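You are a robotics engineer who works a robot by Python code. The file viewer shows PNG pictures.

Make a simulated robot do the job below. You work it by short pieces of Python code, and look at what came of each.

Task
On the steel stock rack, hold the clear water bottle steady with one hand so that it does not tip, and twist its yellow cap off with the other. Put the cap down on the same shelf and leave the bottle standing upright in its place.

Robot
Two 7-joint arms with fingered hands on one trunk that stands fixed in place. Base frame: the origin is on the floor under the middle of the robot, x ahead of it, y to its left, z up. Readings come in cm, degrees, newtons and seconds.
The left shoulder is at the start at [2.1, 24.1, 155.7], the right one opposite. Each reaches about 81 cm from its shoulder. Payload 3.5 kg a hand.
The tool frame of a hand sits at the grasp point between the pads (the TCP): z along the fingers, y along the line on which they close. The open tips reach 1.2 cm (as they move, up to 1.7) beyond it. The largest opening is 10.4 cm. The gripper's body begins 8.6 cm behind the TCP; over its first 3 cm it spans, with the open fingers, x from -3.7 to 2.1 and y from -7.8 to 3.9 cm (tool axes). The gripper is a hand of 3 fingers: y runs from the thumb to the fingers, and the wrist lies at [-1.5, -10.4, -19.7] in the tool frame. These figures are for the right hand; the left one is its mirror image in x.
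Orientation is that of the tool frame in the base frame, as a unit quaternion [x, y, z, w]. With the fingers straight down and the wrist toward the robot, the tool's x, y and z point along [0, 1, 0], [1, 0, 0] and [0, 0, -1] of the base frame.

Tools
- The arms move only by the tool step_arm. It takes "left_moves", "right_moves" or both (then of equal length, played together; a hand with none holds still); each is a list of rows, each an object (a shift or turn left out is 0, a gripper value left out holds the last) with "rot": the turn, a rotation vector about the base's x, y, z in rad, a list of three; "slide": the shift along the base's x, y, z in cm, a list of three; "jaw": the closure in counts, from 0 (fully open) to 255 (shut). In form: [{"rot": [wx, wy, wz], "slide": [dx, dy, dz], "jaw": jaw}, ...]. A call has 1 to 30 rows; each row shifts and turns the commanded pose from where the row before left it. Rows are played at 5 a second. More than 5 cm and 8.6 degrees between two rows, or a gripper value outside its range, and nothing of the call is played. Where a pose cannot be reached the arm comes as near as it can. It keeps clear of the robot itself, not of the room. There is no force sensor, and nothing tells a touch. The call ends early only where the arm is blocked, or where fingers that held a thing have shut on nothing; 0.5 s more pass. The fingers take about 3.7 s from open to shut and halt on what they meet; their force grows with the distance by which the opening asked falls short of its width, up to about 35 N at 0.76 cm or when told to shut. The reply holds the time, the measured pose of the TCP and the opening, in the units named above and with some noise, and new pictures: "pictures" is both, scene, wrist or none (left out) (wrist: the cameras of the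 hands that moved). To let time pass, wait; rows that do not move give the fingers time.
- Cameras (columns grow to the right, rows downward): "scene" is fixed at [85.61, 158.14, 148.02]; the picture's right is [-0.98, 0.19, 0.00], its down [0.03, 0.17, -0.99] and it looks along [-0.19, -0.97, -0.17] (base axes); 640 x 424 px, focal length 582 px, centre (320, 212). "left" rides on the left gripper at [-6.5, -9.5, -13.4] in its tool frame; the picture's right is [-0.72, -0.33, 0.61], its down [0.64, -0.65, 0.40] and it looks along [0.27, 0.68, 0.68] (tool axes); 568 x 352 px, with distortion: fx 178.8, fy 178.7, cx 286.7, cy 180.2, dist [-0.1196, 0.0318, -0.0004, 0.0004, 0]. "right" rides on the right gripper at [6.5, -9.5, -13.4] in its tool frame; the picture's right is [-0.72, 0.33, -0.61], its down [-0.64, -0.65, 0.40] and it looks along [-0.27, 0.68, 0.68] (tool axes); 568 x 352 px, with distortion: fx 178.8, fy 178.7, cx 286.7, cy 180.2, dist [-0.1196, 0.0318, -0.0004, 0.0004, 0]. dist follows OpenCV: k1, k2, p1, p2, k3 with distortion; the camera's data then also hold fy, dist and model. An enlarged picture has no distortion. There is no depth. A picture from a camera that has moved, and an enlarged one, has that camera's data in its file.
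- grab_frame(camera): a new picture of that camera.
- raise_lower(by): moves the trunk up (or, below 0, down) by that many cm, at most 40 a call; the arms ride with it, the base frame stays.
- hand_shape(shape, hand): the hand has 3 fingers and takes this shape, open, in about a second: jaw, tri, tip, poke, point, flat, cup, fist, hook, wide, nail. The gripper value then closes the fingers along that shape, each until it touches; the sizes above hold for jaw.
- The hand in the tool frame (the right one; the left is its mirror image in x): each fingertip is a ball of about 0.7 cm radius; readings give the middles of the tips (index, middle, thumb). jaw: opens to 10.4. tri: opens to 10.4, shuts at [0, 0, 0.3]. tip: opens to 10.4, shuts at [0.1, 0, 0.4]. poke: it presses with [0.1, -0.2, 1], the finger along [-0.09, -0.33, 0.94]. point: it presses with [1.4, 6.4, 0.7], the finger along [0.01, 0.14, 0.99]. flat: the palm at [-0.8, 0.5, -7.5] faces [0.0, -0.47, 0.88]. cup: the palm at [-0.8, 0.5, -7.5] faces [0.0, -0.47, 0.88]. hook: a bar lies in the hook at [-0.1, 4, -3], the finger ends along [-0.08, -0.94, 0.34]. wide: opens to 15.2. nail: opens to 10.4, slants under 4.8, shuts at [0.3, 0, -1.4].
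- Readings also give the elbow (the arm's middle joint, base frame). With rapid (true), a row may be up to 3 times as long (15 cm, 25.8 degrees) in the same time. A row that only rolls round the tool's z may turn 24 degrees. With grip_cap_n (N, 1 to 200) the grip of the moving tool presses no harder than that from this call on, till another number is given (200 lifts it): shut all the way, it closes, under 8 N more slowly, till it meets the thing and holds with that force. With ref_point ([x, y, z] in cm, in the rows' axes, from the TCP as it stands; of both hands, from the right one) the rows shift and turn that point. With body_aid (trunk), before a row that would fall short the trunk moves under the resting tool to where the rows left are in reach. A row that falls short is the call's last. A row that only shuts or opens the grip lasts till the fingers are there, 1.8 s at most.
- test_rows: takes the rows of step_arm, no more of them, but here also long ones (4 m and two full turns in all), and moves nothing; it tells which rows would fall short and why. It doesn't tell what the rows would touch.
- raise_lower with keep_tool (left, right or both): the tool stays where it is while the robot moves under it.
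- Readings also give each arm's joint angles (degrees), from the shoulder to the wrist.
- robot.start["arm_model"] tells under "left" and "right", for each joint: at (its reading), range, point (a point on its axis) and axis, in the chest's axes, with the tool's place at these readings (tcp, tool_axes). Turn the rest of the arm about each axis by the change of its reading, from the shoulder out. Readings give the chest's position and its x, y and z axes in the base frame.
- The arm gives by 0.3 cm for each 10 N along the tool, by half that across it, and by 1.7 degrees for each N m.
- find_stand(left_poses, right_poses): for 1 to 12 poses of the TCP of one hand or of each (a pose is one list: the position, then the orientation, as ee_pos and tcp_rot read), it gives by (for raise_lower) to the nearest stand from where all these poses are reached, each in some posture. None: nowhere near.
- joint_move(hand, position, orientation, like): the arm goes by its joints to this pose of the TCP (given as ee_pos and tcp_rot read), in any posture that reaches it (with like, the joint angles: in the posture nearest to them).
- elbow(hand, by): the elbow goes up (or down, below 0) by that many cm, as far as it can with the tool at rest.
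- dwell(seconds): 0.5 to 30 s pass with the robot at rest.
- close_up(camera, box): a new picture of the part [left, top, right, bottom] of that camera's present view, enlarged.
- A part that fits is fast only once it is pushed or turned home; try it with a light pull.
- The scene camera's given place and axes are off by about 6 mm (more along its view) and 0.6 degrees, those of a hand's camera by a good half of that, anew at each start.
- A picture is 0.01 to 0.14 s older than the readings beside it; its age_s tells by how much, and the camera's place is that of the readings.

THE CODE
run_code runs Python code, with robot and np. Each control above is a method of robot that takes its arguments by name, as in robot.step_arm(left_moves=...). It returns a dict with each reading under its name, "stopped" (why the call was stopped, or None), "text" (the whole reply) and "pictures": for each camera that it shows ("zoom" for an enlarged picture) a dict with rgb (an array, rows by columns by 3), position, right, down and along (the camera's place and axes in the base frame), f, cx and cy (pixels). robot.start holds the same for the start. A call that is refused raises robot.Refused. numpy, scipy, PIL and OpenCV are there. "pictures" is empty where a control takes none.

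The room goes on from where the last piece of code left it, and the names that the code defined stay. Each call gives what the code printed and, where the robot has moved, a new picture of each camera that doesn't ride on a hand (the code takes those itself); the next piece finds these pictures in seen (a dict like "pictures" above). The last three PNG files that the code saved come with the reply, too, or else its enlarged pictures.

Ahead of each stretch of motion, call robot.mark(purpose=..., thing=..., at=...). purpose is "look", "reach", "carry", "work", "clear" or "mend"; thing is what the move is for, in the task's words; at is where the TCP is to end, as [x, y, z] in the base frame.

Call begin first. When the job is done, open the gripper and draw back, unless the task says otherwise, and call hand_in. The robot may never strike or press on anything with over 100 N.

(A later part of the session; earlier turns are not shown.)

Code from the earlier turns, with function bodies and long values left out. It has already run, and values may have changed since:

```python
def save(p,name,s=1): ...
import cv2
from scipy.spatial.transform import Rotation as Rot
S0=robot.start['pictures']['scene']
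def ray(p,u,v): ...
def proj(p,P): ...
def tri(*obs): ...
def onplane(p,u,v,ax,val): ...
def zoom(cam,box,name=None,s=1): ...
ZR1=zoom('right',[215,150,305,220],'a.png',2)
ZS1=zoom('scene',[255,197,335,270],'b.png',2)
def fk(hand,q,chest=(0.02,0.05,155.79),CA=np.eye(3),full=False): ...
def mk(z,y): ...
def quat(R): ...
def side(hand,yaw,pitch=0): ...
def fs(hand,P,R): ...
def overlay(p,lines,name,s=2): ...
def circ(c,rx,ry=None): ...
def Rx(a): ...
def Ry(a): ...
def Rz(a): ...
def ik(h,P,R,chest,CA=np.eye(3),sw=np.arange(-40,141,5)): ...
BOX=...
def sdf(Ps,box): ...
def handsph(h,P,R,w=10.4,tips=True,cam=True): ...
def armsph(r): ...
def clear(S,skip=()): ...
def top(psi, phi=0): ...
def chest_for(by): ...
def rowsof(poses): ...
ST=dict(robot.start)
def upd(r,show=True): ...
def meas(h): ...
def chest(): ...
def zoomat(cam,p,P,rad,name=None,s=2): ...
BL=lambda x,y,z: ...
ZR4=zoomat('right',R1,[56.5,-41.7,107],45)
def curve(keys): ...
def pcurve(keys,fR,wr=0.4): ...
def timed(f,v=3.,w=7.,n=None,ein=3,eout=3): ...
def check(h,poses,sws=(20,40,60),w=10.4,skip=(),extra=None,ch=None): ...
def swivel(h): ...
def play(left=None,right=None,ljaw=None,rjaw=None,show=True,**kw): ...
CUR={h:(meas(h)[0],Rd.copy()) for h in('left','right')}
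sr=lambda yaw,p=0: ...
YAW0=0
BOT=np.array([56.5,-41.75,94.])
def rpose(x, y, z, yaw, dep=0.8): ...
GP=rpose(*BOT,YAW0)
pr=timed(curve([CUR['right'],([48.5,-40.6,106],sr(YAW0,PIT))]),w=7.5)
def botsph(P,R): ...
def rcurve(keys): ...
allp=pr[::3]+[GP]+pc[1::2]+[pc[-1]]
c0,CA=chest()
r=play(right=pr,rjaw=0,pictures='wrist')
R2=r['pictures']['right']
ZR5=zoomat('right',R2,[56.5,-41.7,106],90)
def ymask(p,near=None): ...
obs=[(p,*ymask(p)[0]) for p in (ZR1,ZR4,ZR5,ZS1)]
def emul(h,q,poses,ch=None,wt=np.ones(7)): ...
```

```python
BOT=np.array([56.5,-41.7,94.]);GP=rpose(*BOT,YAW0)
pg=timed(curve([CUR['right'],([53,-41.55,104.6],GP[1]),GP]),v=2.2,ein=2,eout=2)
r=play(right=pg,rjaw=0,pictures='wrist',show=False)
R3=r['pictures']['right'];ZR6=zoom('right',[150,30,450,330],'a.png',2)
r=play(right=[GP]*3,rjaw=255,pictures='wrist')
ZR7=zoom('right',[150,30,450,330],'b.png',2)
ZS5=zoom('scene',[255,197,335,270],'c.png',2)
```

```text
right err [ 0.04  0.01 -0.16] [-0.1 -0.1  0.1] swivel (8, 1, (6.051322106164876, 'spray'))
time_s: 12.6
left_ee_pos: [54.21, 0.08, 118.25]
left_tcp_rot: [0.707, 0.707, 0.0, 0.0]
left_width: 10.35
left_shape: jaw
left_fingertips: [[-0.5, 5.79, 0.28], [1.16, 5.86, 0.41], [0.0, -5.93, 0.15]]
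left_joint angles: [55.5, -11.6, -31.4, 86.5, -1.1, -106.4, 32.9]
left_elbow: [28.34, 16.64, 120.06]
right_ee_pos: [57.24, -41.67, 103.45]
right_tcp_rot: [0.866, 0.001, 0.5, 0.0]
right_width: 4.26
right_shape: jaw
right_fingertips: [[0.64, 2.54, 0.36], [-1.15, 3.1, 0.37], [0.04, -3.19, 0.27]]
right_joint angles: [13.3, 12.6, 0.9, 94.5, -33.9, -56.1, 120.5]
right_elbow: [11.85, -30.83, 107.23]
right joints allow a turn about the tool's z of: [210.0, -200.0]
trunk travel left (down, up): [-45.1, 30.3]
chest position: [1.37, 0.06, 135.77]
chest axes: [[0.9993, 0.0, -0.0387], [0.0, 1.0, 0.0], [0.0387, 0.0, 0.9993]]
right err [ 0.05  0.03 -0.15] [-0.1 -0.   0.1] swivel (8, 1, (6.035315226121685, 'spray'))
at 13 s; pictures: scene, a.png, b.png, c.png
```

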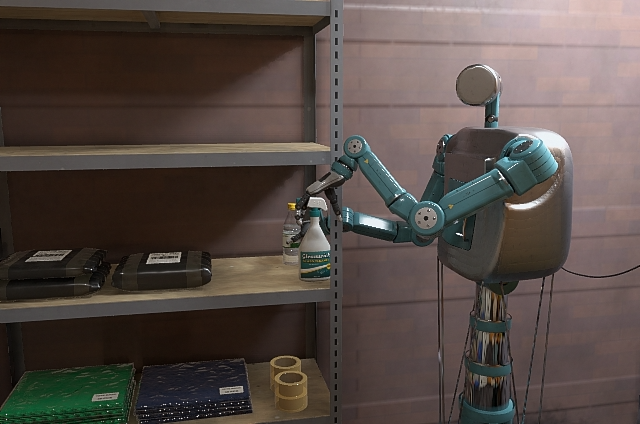

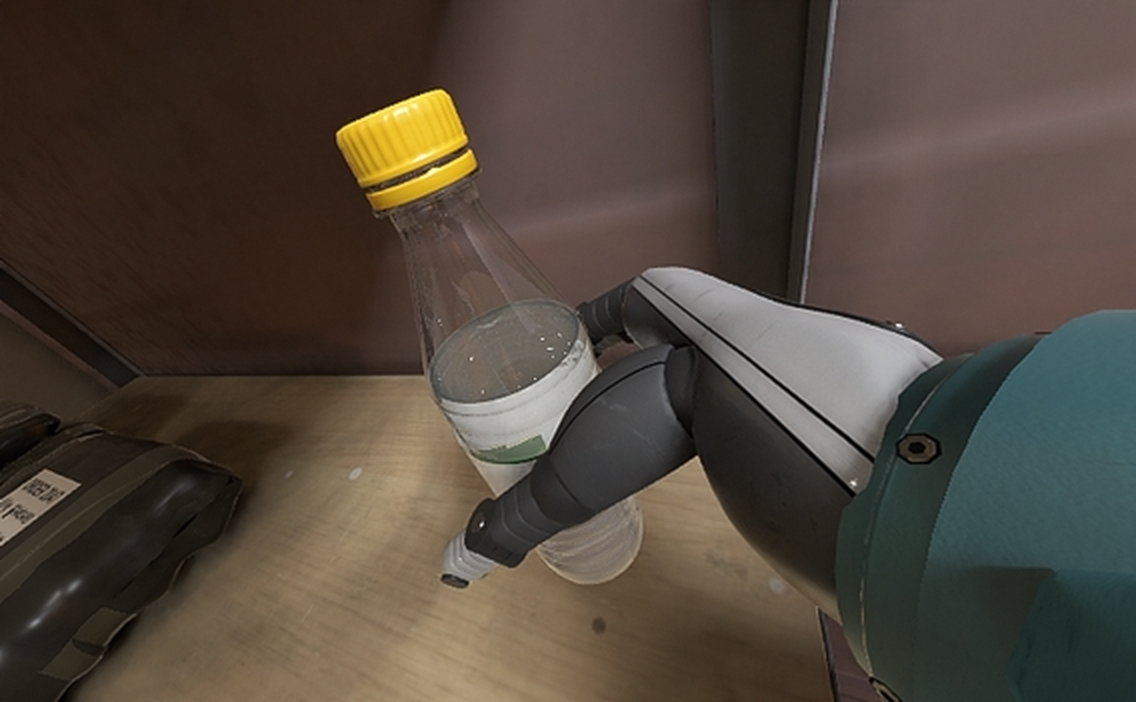

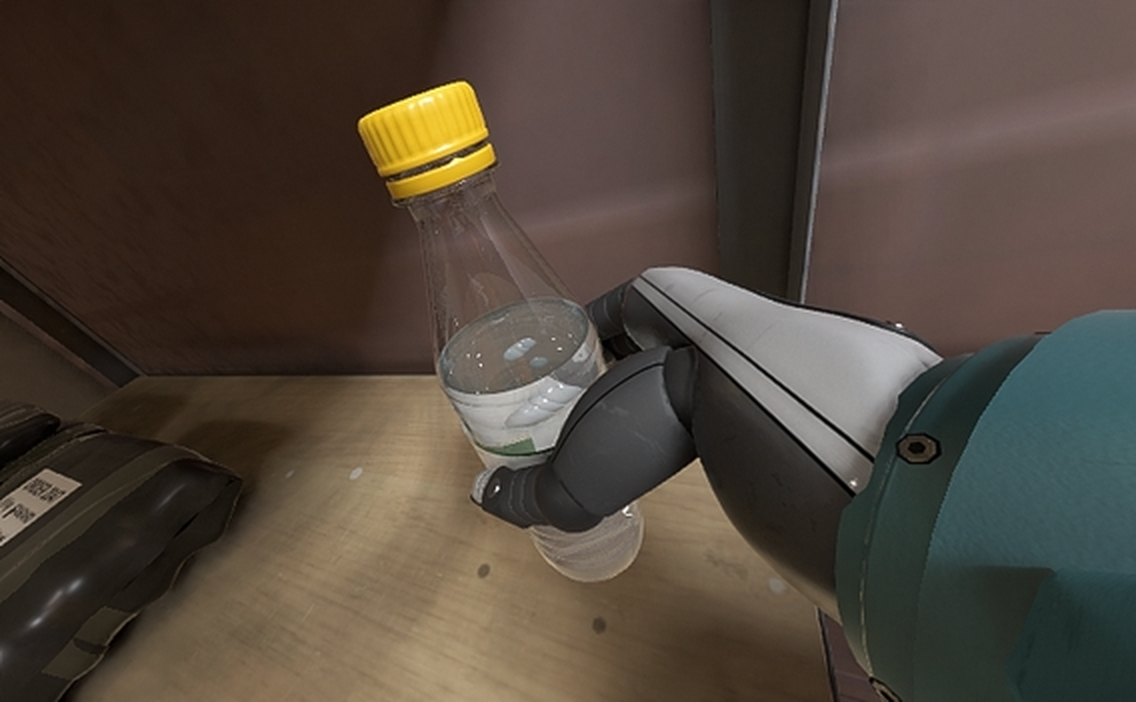

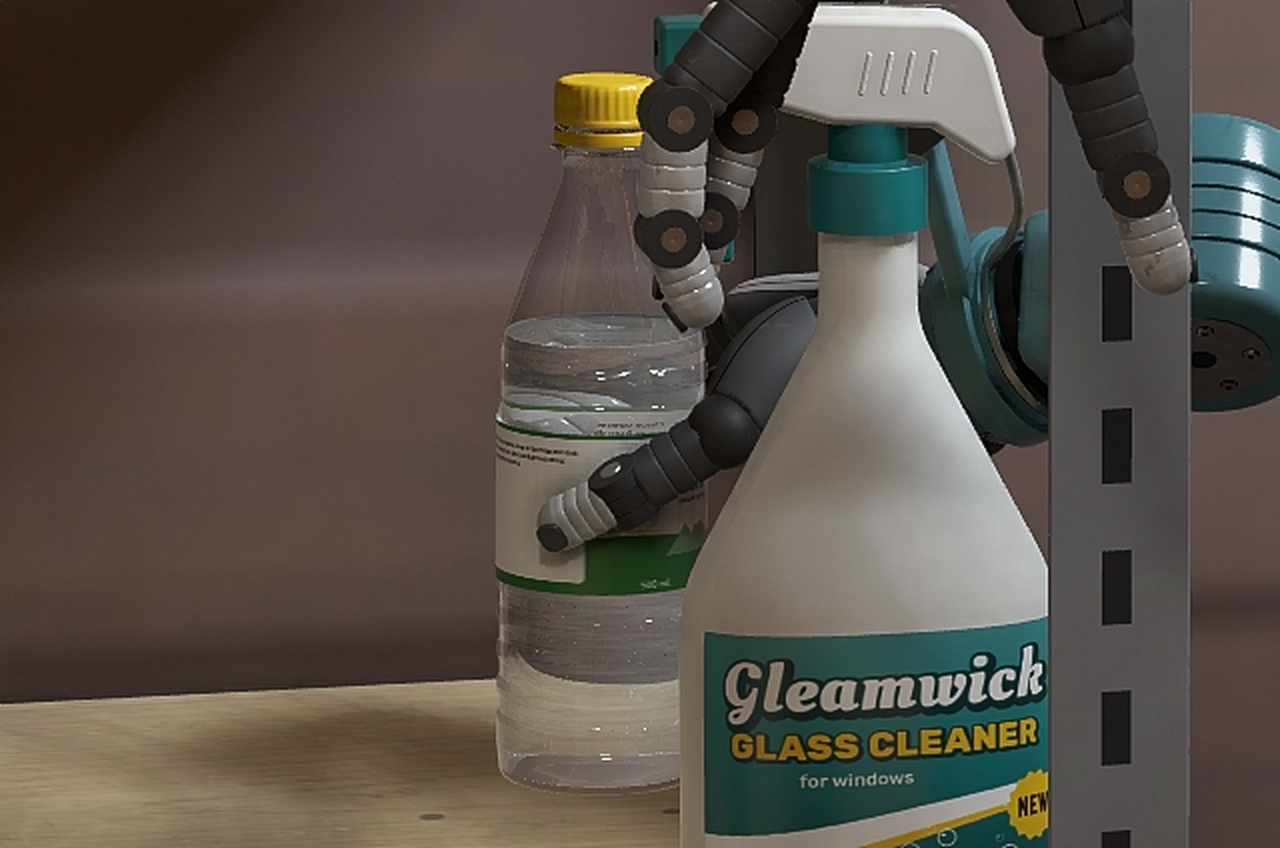

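```python
HOLD=[37,7,95.5,95]
carry=[[*BOT,0],[56.2,-41.65,95.4,0],[48,-39,96,6],[38,-30,96,40],[34.5,-13,95.7,80],HOLD]
fc=rcurve(carry);pc=timed(fc,n=30)
fl_=pcurve([[*CUR['left'][0],0,0],[45,5.5,123,-60,0],[37,6.3,123,-140,0]],top)
pl=timed(fl_,n=30)
check('left',pl[::3],sws=(20,50,80),w=8)
print(robot.test_rows(right_moves=rowsof(pc),left_moves=rowsof(pl))['text'])
print(max(np.linalg.norm(r['slide']) for r in rowsof(pc)),max(np.degrees(np.linalg.norm(r['rot'])) for r in rowsof(pc)))
c=np.array([37,6.3,117.])
for p0 in(-140,-160,-180):
    a=pl[::3]+[(c,top(p)) for p in range(p0,141,20)];b=pc[::3];b=b+[b[-1]]*(len(a)-len(b))
    print(p0,robot.test_rows(right_moves=rowsof(b),left_moves=rowsof(a))['text'])
for q,E in emul('left',ST['left_joint angles'],pl[::3]+[(c,top(p)) for p in range(-140,61,20)]): print(q.round(0),E.round(0))
# left hand to bottle clearance
print([round(float((np.linalg.norm(handsph('left',*a,8)[:,None,:3]-botsph(*b)[None,:,:3],axis=2)-handsph('left',*a,8)[:,3:]-botsph(*b)[None,:,3]).min()),1) for a,b in zip(pl,pc)])
```

```text
0 [ 54.1  -0.  118.5] hand 2.0 post1 W [ 44.   1. 138.] | sw20 mg 9 6.4 post1 | sw50 mg 14 7.0 post1 | sw80 mg 28 7.6 post1 [  71.    4.  -56.   86.   28. -101.   56.]
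1 [ 52.8   1.  119.3] hand 4.8 post1 W [ 43.   4. 139.] | sw20 mg 7 9.0 post1 | sw50 mg 15 9.7 post1 | sw80 mg 31 10.2 post1 [  70.    8.  -55.   93.   33. -100.   51.]
2 [ 50.2   2.9 121. ] hand 9.7 post1 W [ 41.   8. 141.] | sw20 mg 5 13.9 post1 | sw50 mg 18 14.4 post1 | sw80 mg 38 14.9 post1 [ 70.  16. -52. 101.  44. -97.  40.]
3 [ 47.9   4.4 122.3] hand 9.1 post1 W [ 41.  12. 142.] | sw20 mg 4 17.8 post1 | sw50 mg 22 18.3 post1 | sw80 mg 38 18.6 post1 [ 70.  21. -49. 106.  56. -93.  27.]
4 [ 45.8   5.3 122.9] hand 9.0 post1 W [ 41.  15. 143.] | sw20 mg 3 20.5 post1 | sw50 mg 24 20.8 post1 | sw80 mg 37 21.0 post1 [ 70.  25. -46. 107.  67. -91.  12.]
5 [ 43.8   5.7 123. ] hand 8.9 post1 W [ 42.  16. 143.] | sw20 mg 2 21.8 post1 | sw50 mg 25 22.1 post1 | sw80 mg 39 22.1 post1 [ 69.  26. -45. 105.  78. -90.  -3.]
6 [ 42.1   5.9 123. ] hand 9.4 post1 W [ 43.  16. 143.] | sw20 mg -0 22.3 post1 | sw50 mg 24 22.4 post1 | sw80 mg 41 22.4 post1 [ 70.  26. -45. 103.  87. -91. -18.]
7 [ 40.4   6.1 123. ] hand 9.9 post1 W [ 44.  16. 143.] | sw20 mg -4 22.0 post1 | sw50 mg 20 22.0 post1 | sw80 mg 43 21.9 post1 [ 71.  25. -46.  99.  96. -95. -31.]
8 [ 39.    6.2 123. ] hand 11.5 post1 W [ 45.  15. 143.] | sw20 mg -8 20.9 post1 | sw50 mg 14 20.9 post1 | sw80 mg 36 20.7 post1 [  72.   23.  -47.   96.  102. -101.  -44.]
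9 [ 37.6   6.3 123. ] hand 13.7 post1 W [ 46.  13. 143.] | sw20 mg -14 19.2 post1 | sw50 mg 8 19.1 post1 | sw80 mg 28 18.8 post1 [  73.   20.  -49.   92.  107. -107.  -56.]
10 [ 37.    6.3 123. ] hand 14.6 post1 W [ 46.  12. 143.] | sw20 mg -17 18.1 post1 | sw50 mg 5 18.0 post1 | sw80 mg 24 17.7 post1 [  74.   18.  -49.   91.  109. -110.  -61.]
every row is in reach
left fingertips at the last pose, as now bent (base frame): [[32.2, 3.0, 122.5], [33.2, 1.7, 122.4], [41.5, 10.1, 122.6]]
right fingertips at the last pose, as now bent (base frame): [[39.6, 8.6, 105.4], [40.1, 7.8, 103.8], [33.8, 7.8, 104.9]]
2.550861268277834 5.451922603787835
-140 left hand would fall short: row 25 (row 25: joint 3, 7 at its end (1 is at the shoulder); short by 0.1 cm and 17.0 degrees; another posture of the arm reaches the last pose; with body_aid the robot looks for a place from which the rows are in reach)
left fingertips at the last pose, as now bent (base frame): [[32.9, 10.5, 116.5], [31.8, 9.2, 116.4], [41.5, 2.5, 116.6]]
right fingertips at the last pose, as now bent (base frame): [[39.5, 8.5, 105.4], [40.1, 7.8, 103.8], [33.8, 7.7, 104.9]]
-160 left hand would fall short: row 26 (row 26: joint 3, 7 at its end (1 is at the shoulder); short by 0.2 cm and 16.0 degrees; another posture of the arm reaches the last pose; with body_aid the robot looks for a place from which the rows are in reach)
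left fingertips at the last pose, as now bent (base frame): [[32.9, 10.5, 116.5], [31.8, 9.2, 116.4], [41.5, 2.5, 116.6]]
right fingertips at the last pose, as now bent (base frame): [[39.5, 8.5, 105.4], [40.1, 7.8, 103.8], [33.8, 7.7, 104.9]]
-180 left hand would fall short: row 27 (row 27: joint 3, 7 at its end (1 is at the shoulder); short by 0.1 cm and 16.0 degrees; another posture of the arm reaches the last pose; with body_aid the robot looks for a place from which the rows are in reach)
left fingertips at the last pose, as now bent (base frame): [[32.9, 10.5, 116.5], [31.8, 9.2, 116.4], [41.5, 2.5, 116.6]]
right fingertips at the last pose, as now bent (base frame): [[39.5, 8.5, 105.4], [40.1, 7.8, 103.8], [33.8, 7.7, 104.9]]
[  54.   -9.  -30.   93.    4. -108.   26.] [ 28.  18. 120.]
[  53.   -5.  -26.  101.   16. -111.   14.] [ 28.  20. 119.]
[  53.   -2.  -21.  106.   28. -114.    3.] [ 28.  22. 119.]
[  53.   -1.  -18.  107.   40. -117.   -7.] [ 29.  23. 119.]
[  54.   -0.  -15.  105.   51. -119.  -17.] [ 29.  23. 119.]
[  54.   -0.  -14.  103.   60. -123.  -27.] [ 29.  23. 119.]
[  56.   -1.  -14.   99.   68. -127.  -36.] [ 29.  23. 120.]
[  57.   -2.  -16.   96.   75. -131.  -45.] [ 30.  22. 121.]
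[  59.   -3.  -18.   92.   81. -136.  -53.] [ 30.  22. 121.]
[  59.   -4.  -19.   91.   84. -139.  -57.] [ 30.  21. 122.]
[  52.   -1.  -22.   92.   78. -134.  -66.] [ 28.  23. 118.]
[  47.    0.  -18.  101.   73. -129.  -52.] [ 27.  23. 116.]
[  43.    1.  -16.  111.   65. -125.  -37.] [ 25.  24. 115.]
[  39.    1.  -16.  120.   54. -122.  -23.] [ 23.  24. 113.]
[  36.    0.  -18.  128.   41. -121.   -9.] [ 22.  24. 112.]
[  34.   -1.  -23.  133.   25. -123.    5.] [ 21.  23. 111.]
[  34.   -2.  -30.  135.    8. -127.   19.] [ 21.  22. 111.]
[  36.   -5.  -38.  133.   -8. -133.   32.] [ 22.  20. 112.]
[  38.   -8.  -43.  128.  -22. -140.   44.] [ 22.  18. 113.]
[  40.  -11.  -45.  120.  -34. -146.   54.] [ 23.  16. 114.]
[  42.  -15.  -44.  111.  -43. -152.   64.] [ 23.  14. 115.]
[37.9, 38.1, 37.9, 37.8, 37.5, 37.3, 36.8, 36.2, 35.4, 34.5, 33.4, 32.2, 30.8, 29.1, 27.3, 25.4, 23.6, 21.7, 19.7, 17.6, 15.5, 13.3, 11.1, 9.0, 7.0, 5.4, 4.6, 4.7, 5.3, 6.0, 5.8]
at 13 s; pictures: scene
```

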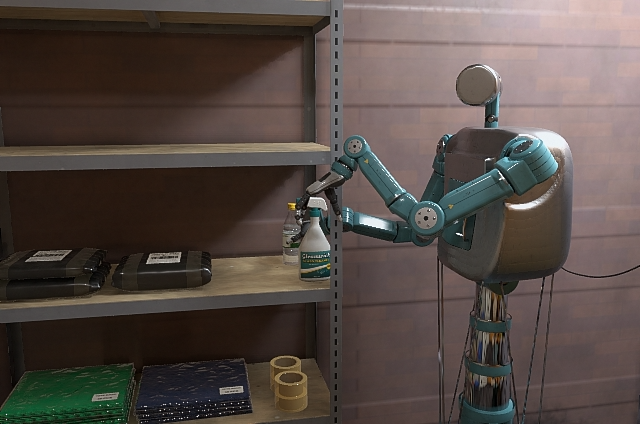

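```python
fl_=pcurve([[*CUR['left'][0],0,0],[45,5.5,123.5,-70,0],[37,6.2,122.5,-180,0]],top)
pl=timed(fl_,n=30)
print(max(np.degrees(np.linalg.norm(r['rot'])) for r in rowsof(pl)))
t=robot.test_rows(right_moves=rowsof(pc),left_moves=rowsof(pl))['text'];print(t)
assert 'every row' in t
robot.mark(purpose='carry',thing='clear water bottle',at=pc[-1][0].round(1).tolist())
r=play(left=pl,right=pc,ljaw=np.linspace(0,100,30),rjaw=255,pictures='wrist')
L2=r['pictures']['left'];R4=r['pictures']['right']
ZR8=zoom('right',[150,30,450,330],'a.png',2)
save(L2,'b.png',2)
ZS6=zoomat('scene',S0,[37,6.3,113],65,'c.png')
```

```text
6.688766596136744
every row is in reach
left fingertips at the last pose, as now bent (base frame): [[31.2, 6.8, 122.0], [31.1, 5.1, 121.9], [42.9, 6.2, 122.1]]
right fingertips at the last pose, as now bent (base frame): [[39.6, 8.6, 105.4], [40.1, 7.8, 103.8], [33.8, 7.8, 104.9]]
time_s: 19.1
left_ee_pos: [36.92, 6.12, 122.3]
left_tcp_rot: [0.707, -0.707, 0.002, 0.002]
left_width: 6.29
left_shape: jaw
left_fingertips: [[-0.67, 3.95, 0.35], [1.11, 3.88, 0.41], [0.08, -3.92, 0.36]]
left_joint angles: [98.4, 14.1, -86.8, 78.8, 130.4, -109.3, -107.0]
left_elbow: [33.17, 28.84, 139.03]
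right_ee_pos: [37.14, 7.89, 104.95]
right_tcp_rot: [0.587, 0.636, 0.337, -0.37]
right_width: 3.56
right_shape: jaw
right_fingertips: [[0.53, 1.78, 0.23], [-0.94, 2.3, 0.39], [-0.01, -2.35, 0.15]]
right_joint angles: [22.0, 25.7, -57.2, 116.1, 16.9, -38.0, 86.5]
right_elbow: [14.39, -35.08, 109.58]
left joints allow a turn about the tool's z of: [70.0, -300.0]
right joints allow a turn about the tool's z of: [130.0, -330.0]
trunk travel left (down, up): [-45.1, 30.3]
chest position: [1.42, -0.08, 135.65]
chest axes: [[0.9992, 0.0, -0.0392], [0.0, 1.0, 0.0], [0.0392, 0.0, 0.9992]]
left err [-0.08 -0.08 -0.2 ] [-0.3 -0.  -0. ] swivel (87, 1, (10.43735829771109, 'post1'))
right err [ 0.2   0.2  -0.15] [ 0.   0.3 -0.2] swivel (58, 1, (11.35543871218987, 'post1'))
at 19 s; pictures: scene, a.png, b.png, c.png
```

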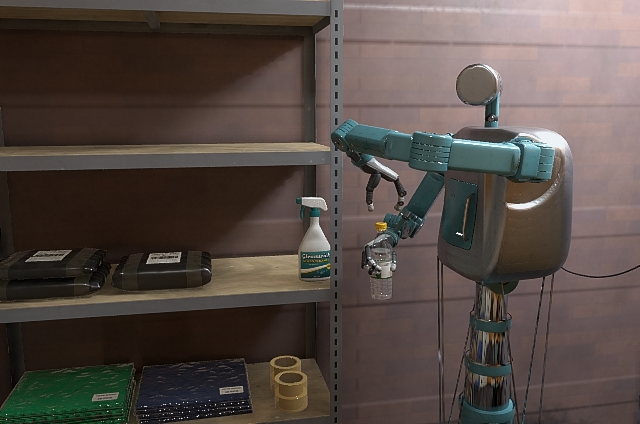

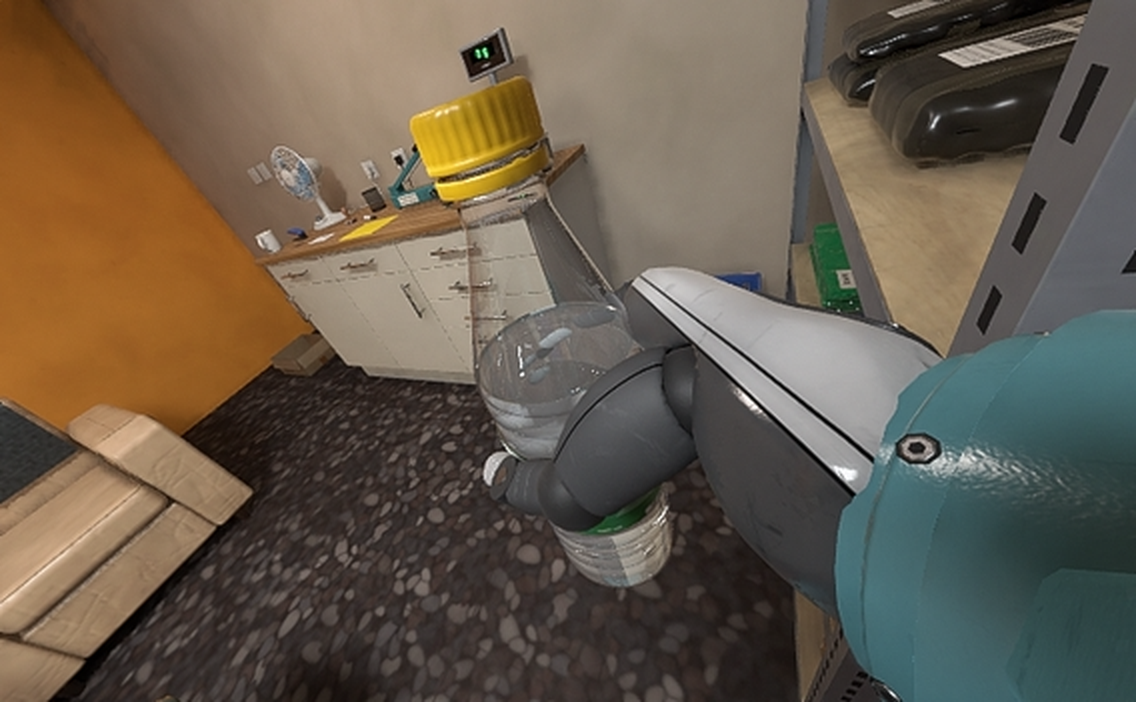

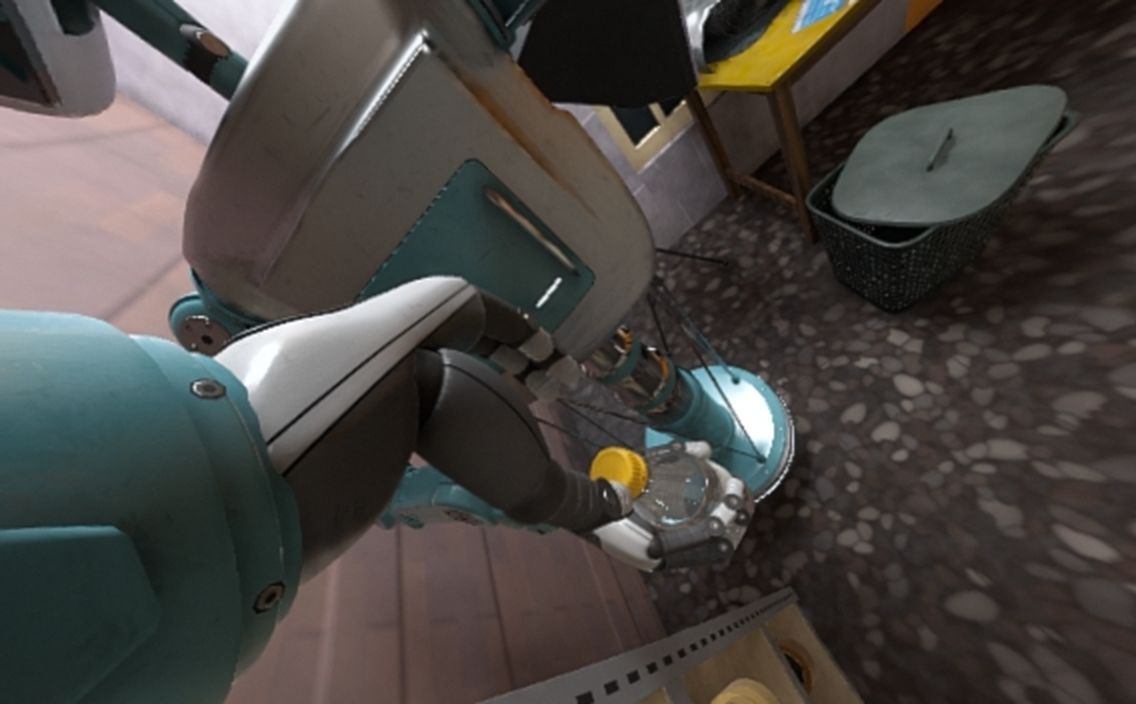

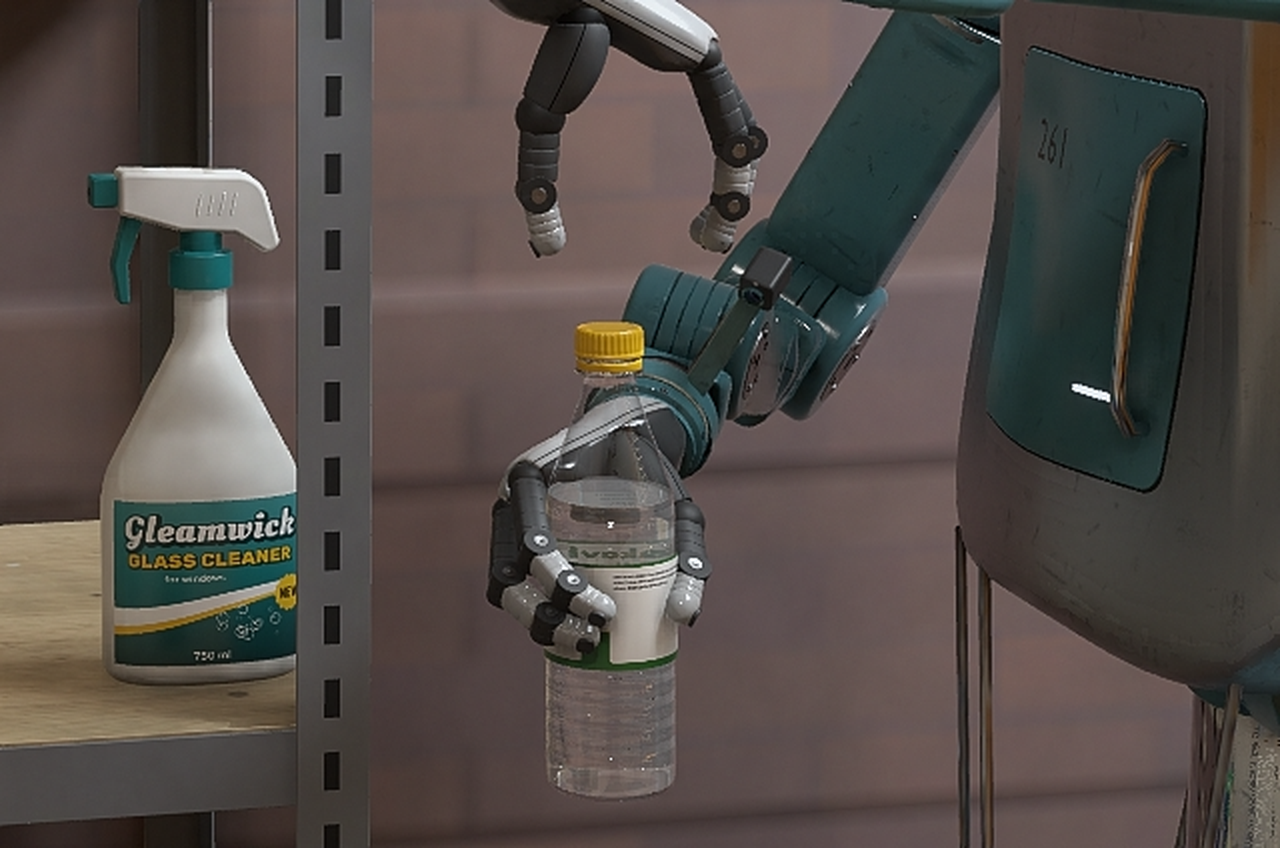

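```python
ZL2=zoom('left',[280,200,390,290],'a.png',2)
ZS7=zoomat('scene',S0,[37,6.3,119],22,'b.png')
ZR9=zoom('right',[200,40,360,320],'c.png',2)
obs=[(p,*ymask(p)[0]) for p in (ZS7,)]
print(obs)
```

```text
[({'position': array([ 85.61, 158.14, 148.02]), 'right': array([-0.9811,  0.1937,  0.    ]), 'down': array([ 0.0331,  0.1678, -0.9853]), 'along': array([-0.1908, -0.9666, -0.171 ]), 'f': 5325.4, 'cx': -283.4, 'cy': 166.3, 'age_s': 0.1, 'rgb': array([[[115,  92,  88],
        [114,  91,  88],
        [114,  92,  88],
        ...,
        [ 40,  61,  58],
        [ 40,  61,  59],
        [ 40,  62,  59]],

       [[114,  91,  87],
        [113,  91,  87],
        [112,  91,  87],
        ...,
        [ 40,  60,  58],
        [ 40,  60,  58],
        [ 41,  62,  59]],

       [[114,  91,  87],
        [114,  92,  88],
        [114,  93,  89],
        ...,
        [ 38,  58,  56],
        [ 38,  58,  56],
        [ 39,  58,  57]],

       ...,

       [[ 93,  75,  71],
        [ 94,  76,  72],
        [ 93,  74,  70],
        ...,
        [109,  91,  91],
        [110,  92,  91],
        [112,  93,  93]],

       [[ 94,  76,  71],
        [ 93,  75,  71],
        [ 92,  75,  70],
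        ...,
        [109,  92,  91],
        [109,  91,  91],
        [111,  92,  93]],

       [[ 94,  76,  71],
        [ 93,  76,  71],
        [ 93,  76,  72],
        ...,
        [109,  91,  89],
        [110,  92,  91],
        [111,  92,  92]]], shape=(424, 640, 3), dtype=uint8)}, 274.1850482276633, 300.15060673511886)]
at 19 s; pictures: a.png, b.png, c.png
```

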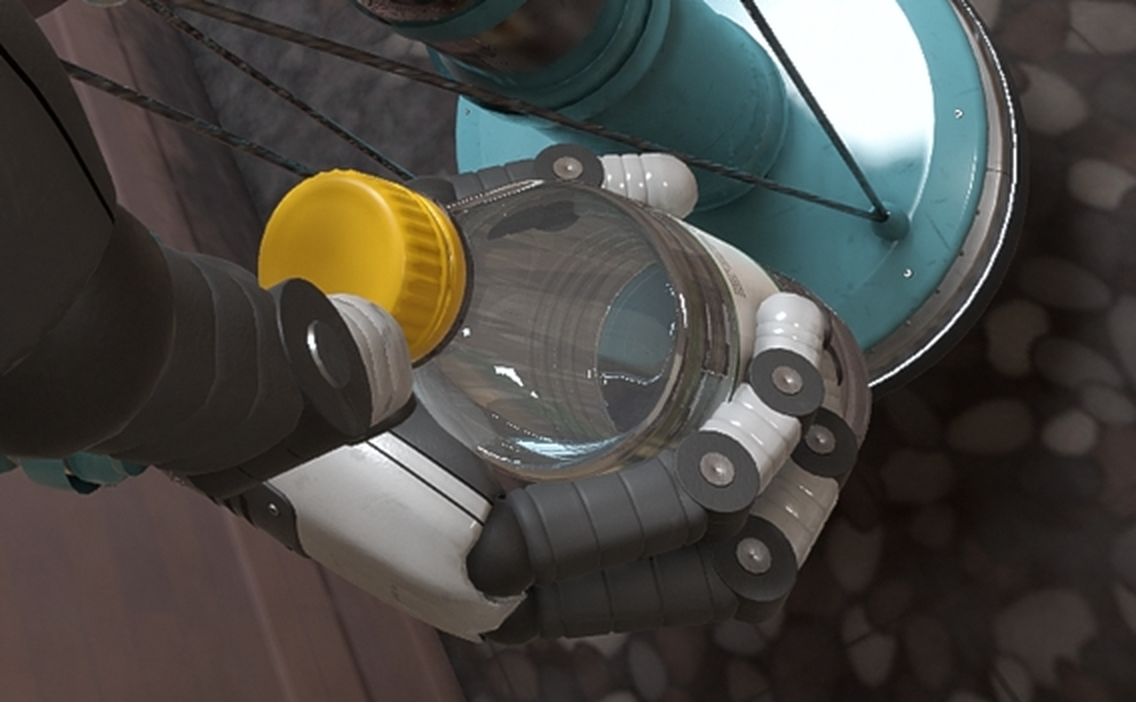

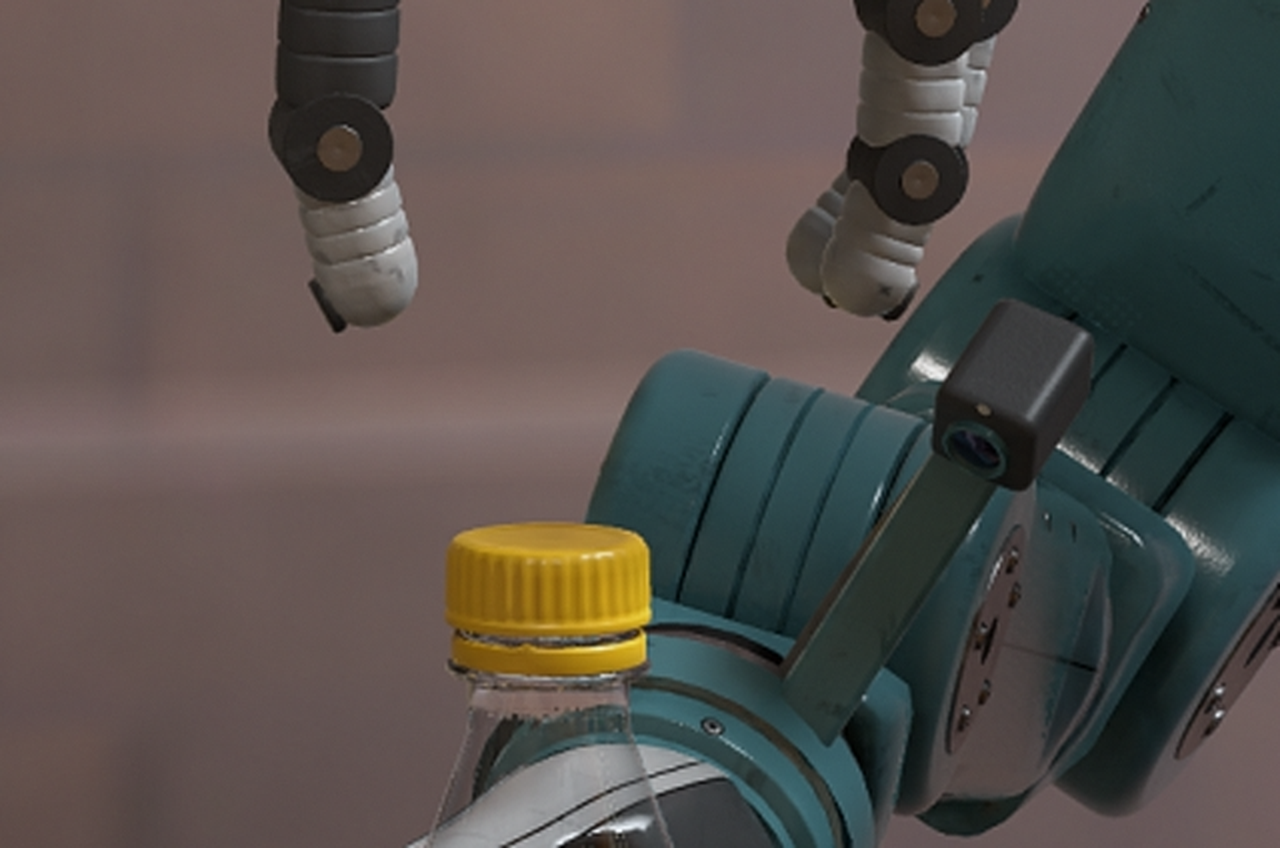

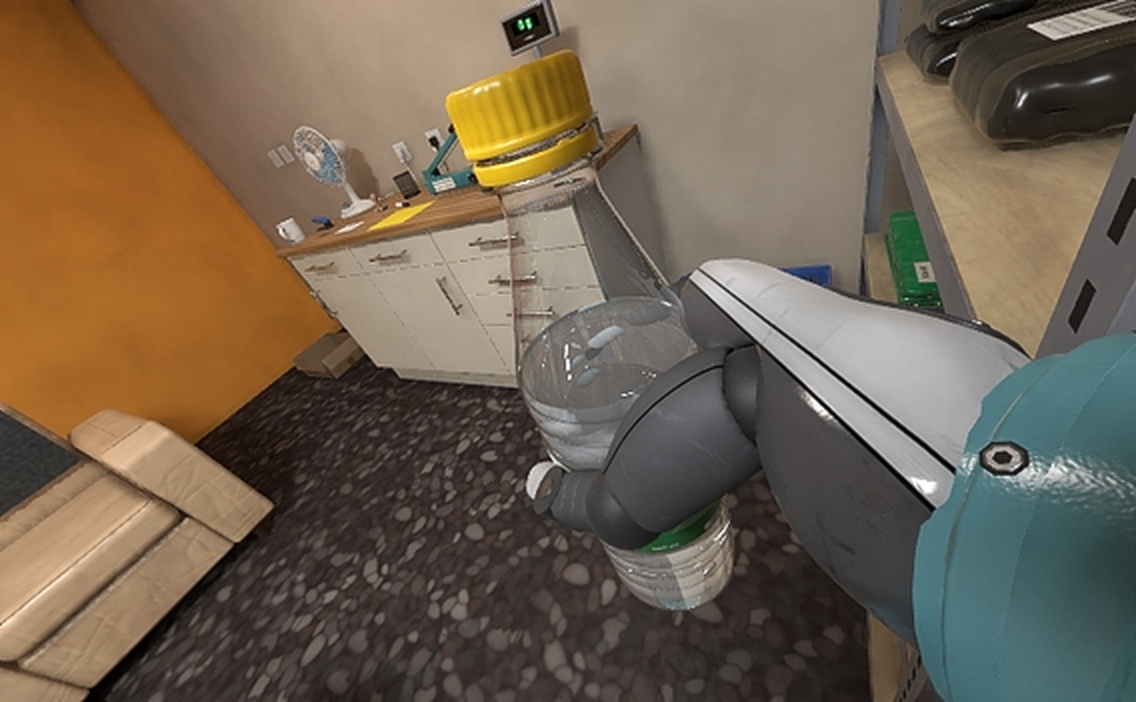

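```python
P,R=meas('left');tips=np.array(ST['left_fingertips'])@R.T+P
seenpx=np.array([[869,268],[833,246],[368,276],[975,448]])/2
pts=np.r_[tips,[ZR9['position']]]
d=seenpx-proj(ZS7,pts);print(d, d/ZS7['f']*160)
DS=d[:3].mean(0)/ZS7['f']
def sc(p):
    q=dict(p);q['cx']=p['cx']+DS[0]*p['f'];q['cy']=p['cy']+DS[1]*p['f'];return q
print('cap+ring centre',tri((sc(ZS7),*ymask(ZS7)[0]),(ZR9,525/2,120/2)))
print('cap top',tri((sc(ZS7),548/2,541/2),(ZL2,335/2,253/2)),tri((sc(ZS7),548/2,541/2),(ZR9,511/2,75/2)),tri((ZL2,335/2,253/2),(ZR9,511/2,75/2)))
print('base',tri((sc(ZS6),611/2,778/2),(ZR9,672/2,555/2)))
print('water',tri((sc(ZS6),611/2,493/2),(ZR9,608/2,358/2)),tri((sc(ZS6),611/2,493/2),(ZL2,545/2,322/2)))
print('orig',tri((sc(ZS1),*ymask(ZS1)[0]),(ZR5,*ymask(ZR5)[0]),(ZR4,*ymask(ZR4)[0])))
print('orig',tri((sc(ZS1),*ymask(ZS1)[0]),(ZR6,*ymask(ZR6)[0])))
def BL2(topc,ax):
    ax=np.array(ax,float);ax/=np.linalg.norm(ax);M=mk(ax,[0,1,0])
    return [circ((0,0,h-21.7),r)@M.T+np.array(topc) for h,r in((0.3,3.1),(6.4,3.23),(11.3,3.23),(14,3.05),(21.6,1.57),(20.4,1.57))]
```

```text
[[-21.57350217  15.6801059 ]
 [-18.21466477  12.27468969]
 [-13.86821053  15.24325534]
 [-19.25809531   7.51081327]] [[-0.64816922  0.47110394]
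 [-0.54725398  0.36878926]
 [-0.41666611  0.4579789 ]
 [-0.57860353  0.22566007]]
cap+ring centre (array([ 37.33,   4.66, 116.45]), [0.11, 0.11])
cap top (array([ 37.22,   4.49, 117.48]), [0.12, 0.12]) (array([ 37.34,   4.61, 117.35]), [0.12, 0.12]) (array([ 36.96,   4.39, 117.24]), [0.01, 0.01])
base (array([36.77,  5.02, 96.22]), [0.22, 0.22])
water (array([ 36.91,   4.46, 109.6 ]), [0.2, 0.2]) (array([ 37.13,   4.65, 109.78]), [0.01, 0.01])
orig (array([ 55.94, -41.43, 115.26]), [0.15, 0.28, 0.33])
orig (array([ 56.  , -40.94, 115.49]), [0.01, 0.01])
at 19 s; pictures: none, as the robot has not moved
```

```python
CAP=np.array([37.25,4.55,117.38]);AX=[0.3,-0.3,21.7]
overlay(ZL2,BL2(CAP,AX),'a.png');overlay(sc(ZS6),BL2(CAP,AX),'b.png');overlay(ZR9,BL2(CAP,AX),'c.png')
```

```text
at 19 s; pictures: a.png, b.png, c.png
```

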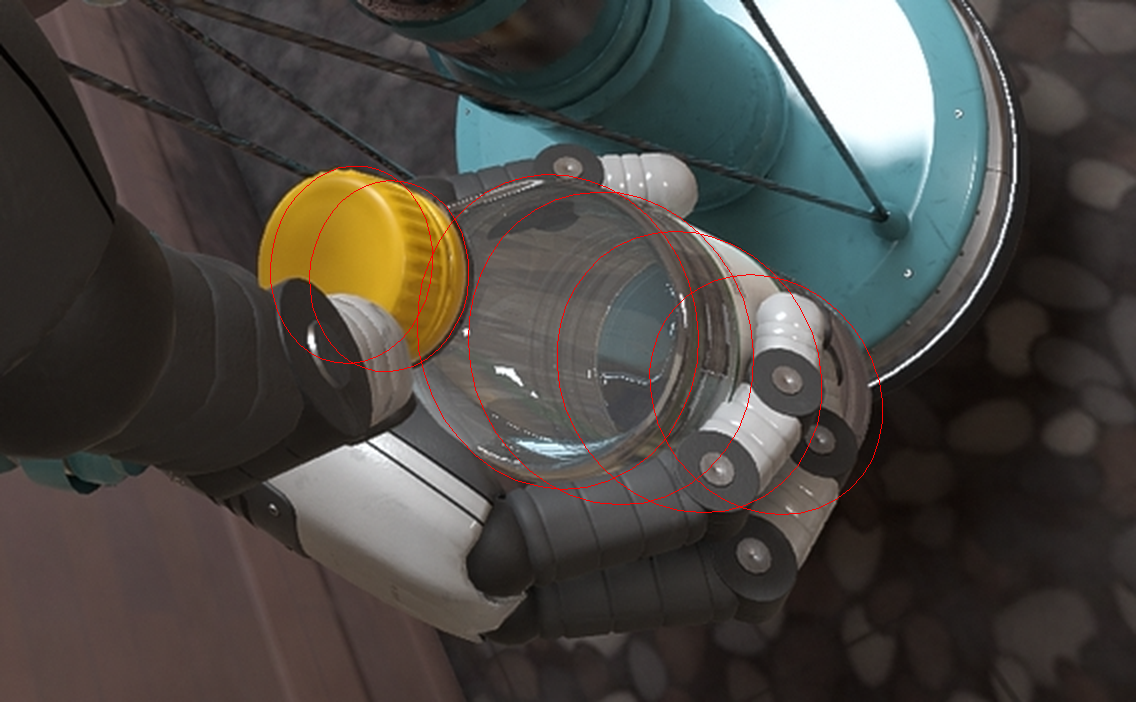

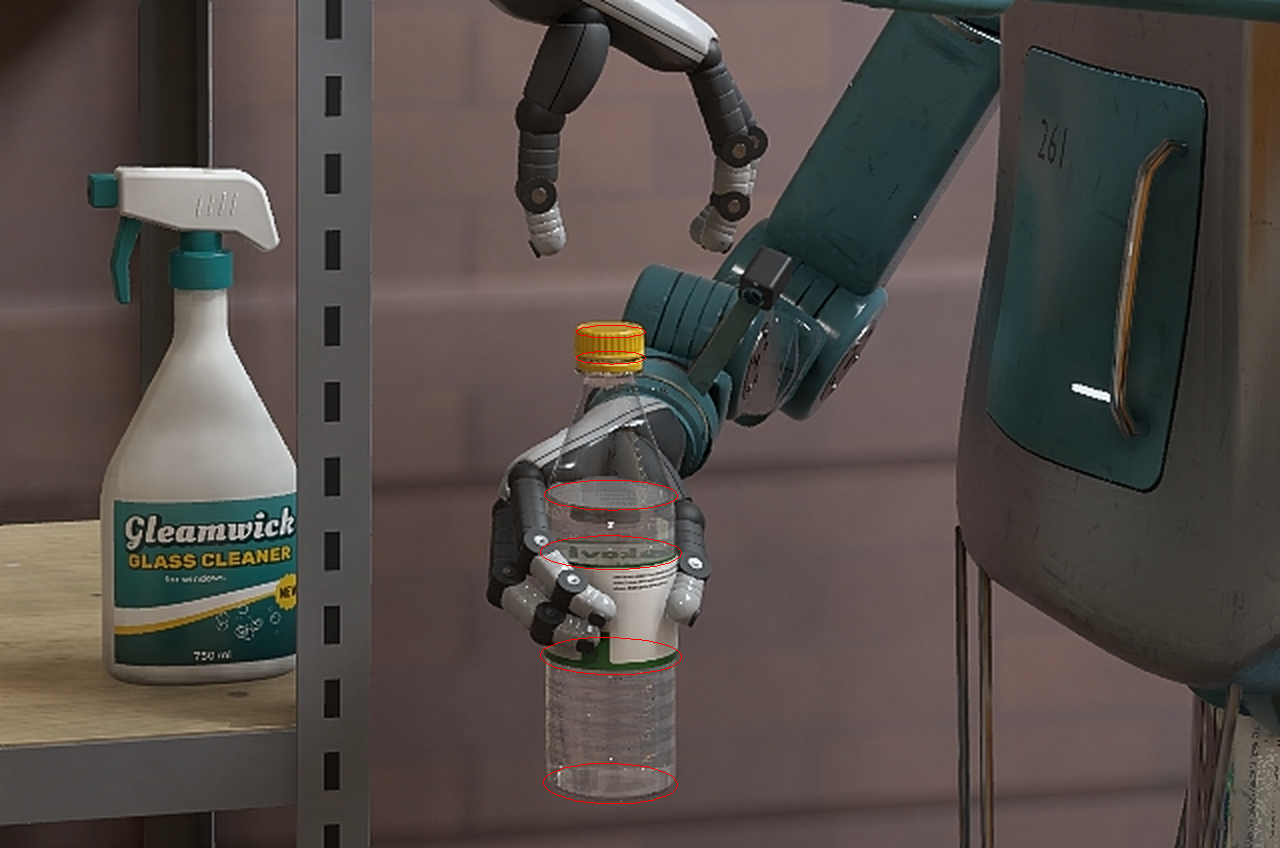

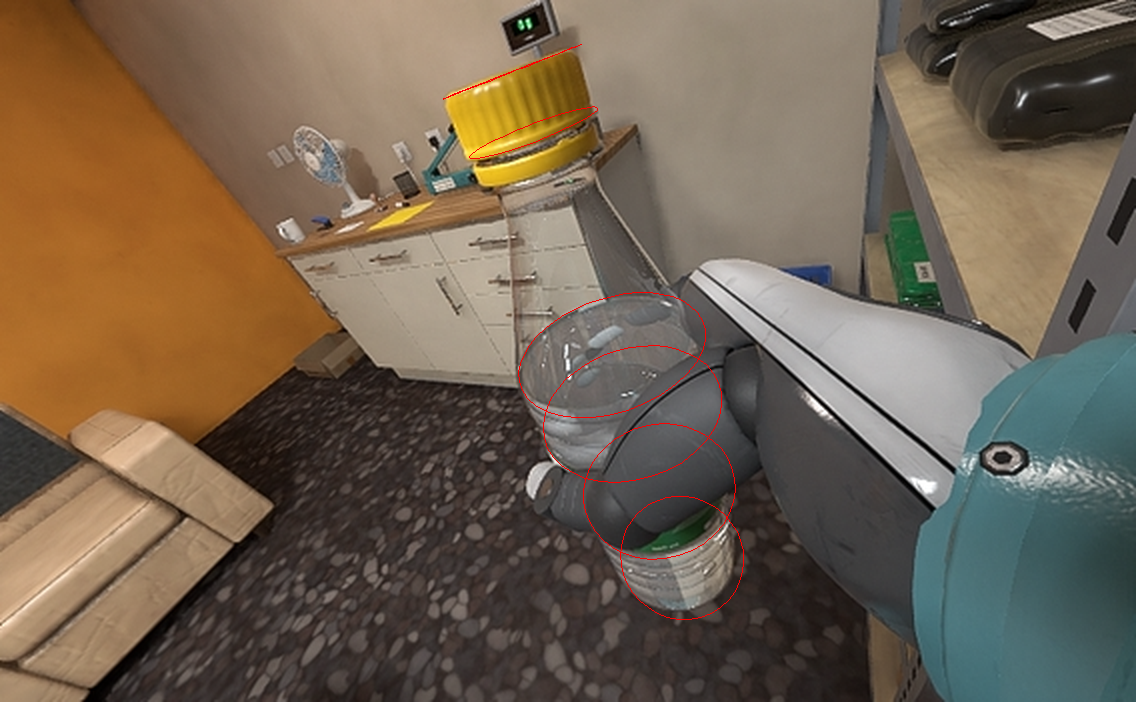

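```python
CUR['left']=(CUR['left'][0]+[-0.03,-0.03,-0.2],CUR['left'][1])
CAP=np.array([37.2,4.5,117.38])
def lpose(psi,phi=0,dz=0,off=(0.12,0,0.38),c=None):
    R=top(psi,phi);c=CAP if c is None else np.array(c)
    return c+[0,0,-0.68+dz]-R@np.array(off),R
LG=lpose(-180)
robot.mark(purpose='reach',thing='yellow cap',at=LG[0].round(1).tolist())
p=timed(curve([CUR['left'],(LG[0]+[0,0.15,2.2],LG[1]),LG]),v=1.5,ein=1,eout=2)
r=play(left=p,ljaw=np.linspace(105,130,len(p)-1),pictures='none')
ZS8=zoomat('scene',S0,[37,6.3,118],22,'a.png')
ZR10=zoom('right',[190,30,340,150],'b.png',2)
ZL3=zoom('left',[220,150,350,270],'c.png',2)
```

```text
time_s: 20.6
left_ee_pos: [37.2, 4.62, 117.18]
left_tcp_rot: [-0.707, 0.707, -0.001, 0.0]
left_width: 5.09
left_shape: jaw
left_fingertips: [[-0.6, 3.2, 0.41], [1.04, 3.31, 0.37], [0.07, -3.22, 0.35]]
left_joint angles: [94.1, 11.6, -90.1, 77.2, 126.3, -104.9, -109.6]
left_elbow: [33.23, 27.1, 136.5]
right_ee_pos: [37.06, 7.71, 104.92]
right_tcp_rot: [0.587, 0.636, 0.339, -0.37]
right_width: 3.55
right_shape: jaw
right_fingertips: [[0.36, 1.78, 0.22], [-1.16, 2.26, 0.24], [-0.01, -2.42, 0.12]]
right_joint angles: [22.0, 25.7, -57.1, 116.2, 16.9, -38.2, 86.5]
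right_elbow: [14.43, -34.98, 109.5]
left joints allow a turn about the tool's z of: [70.0, -260.0]
trunk travel left (down, up): [-45.1, 30.3]
chest position: [1.43, -0.08, 135.6]
chest axes: [[0.9992, 0.0, -0.0394], [0.0, 1.0, 0.0], [0.0394, 0.0, 0.9992]]
left err [0.  0.  0.1] [-0.1 -0.1 -0. ] swivel (90, 1, (8.7708679106258, 'post1'))
at 21 s; pictures: scene, a.png, b.png, c.png
```

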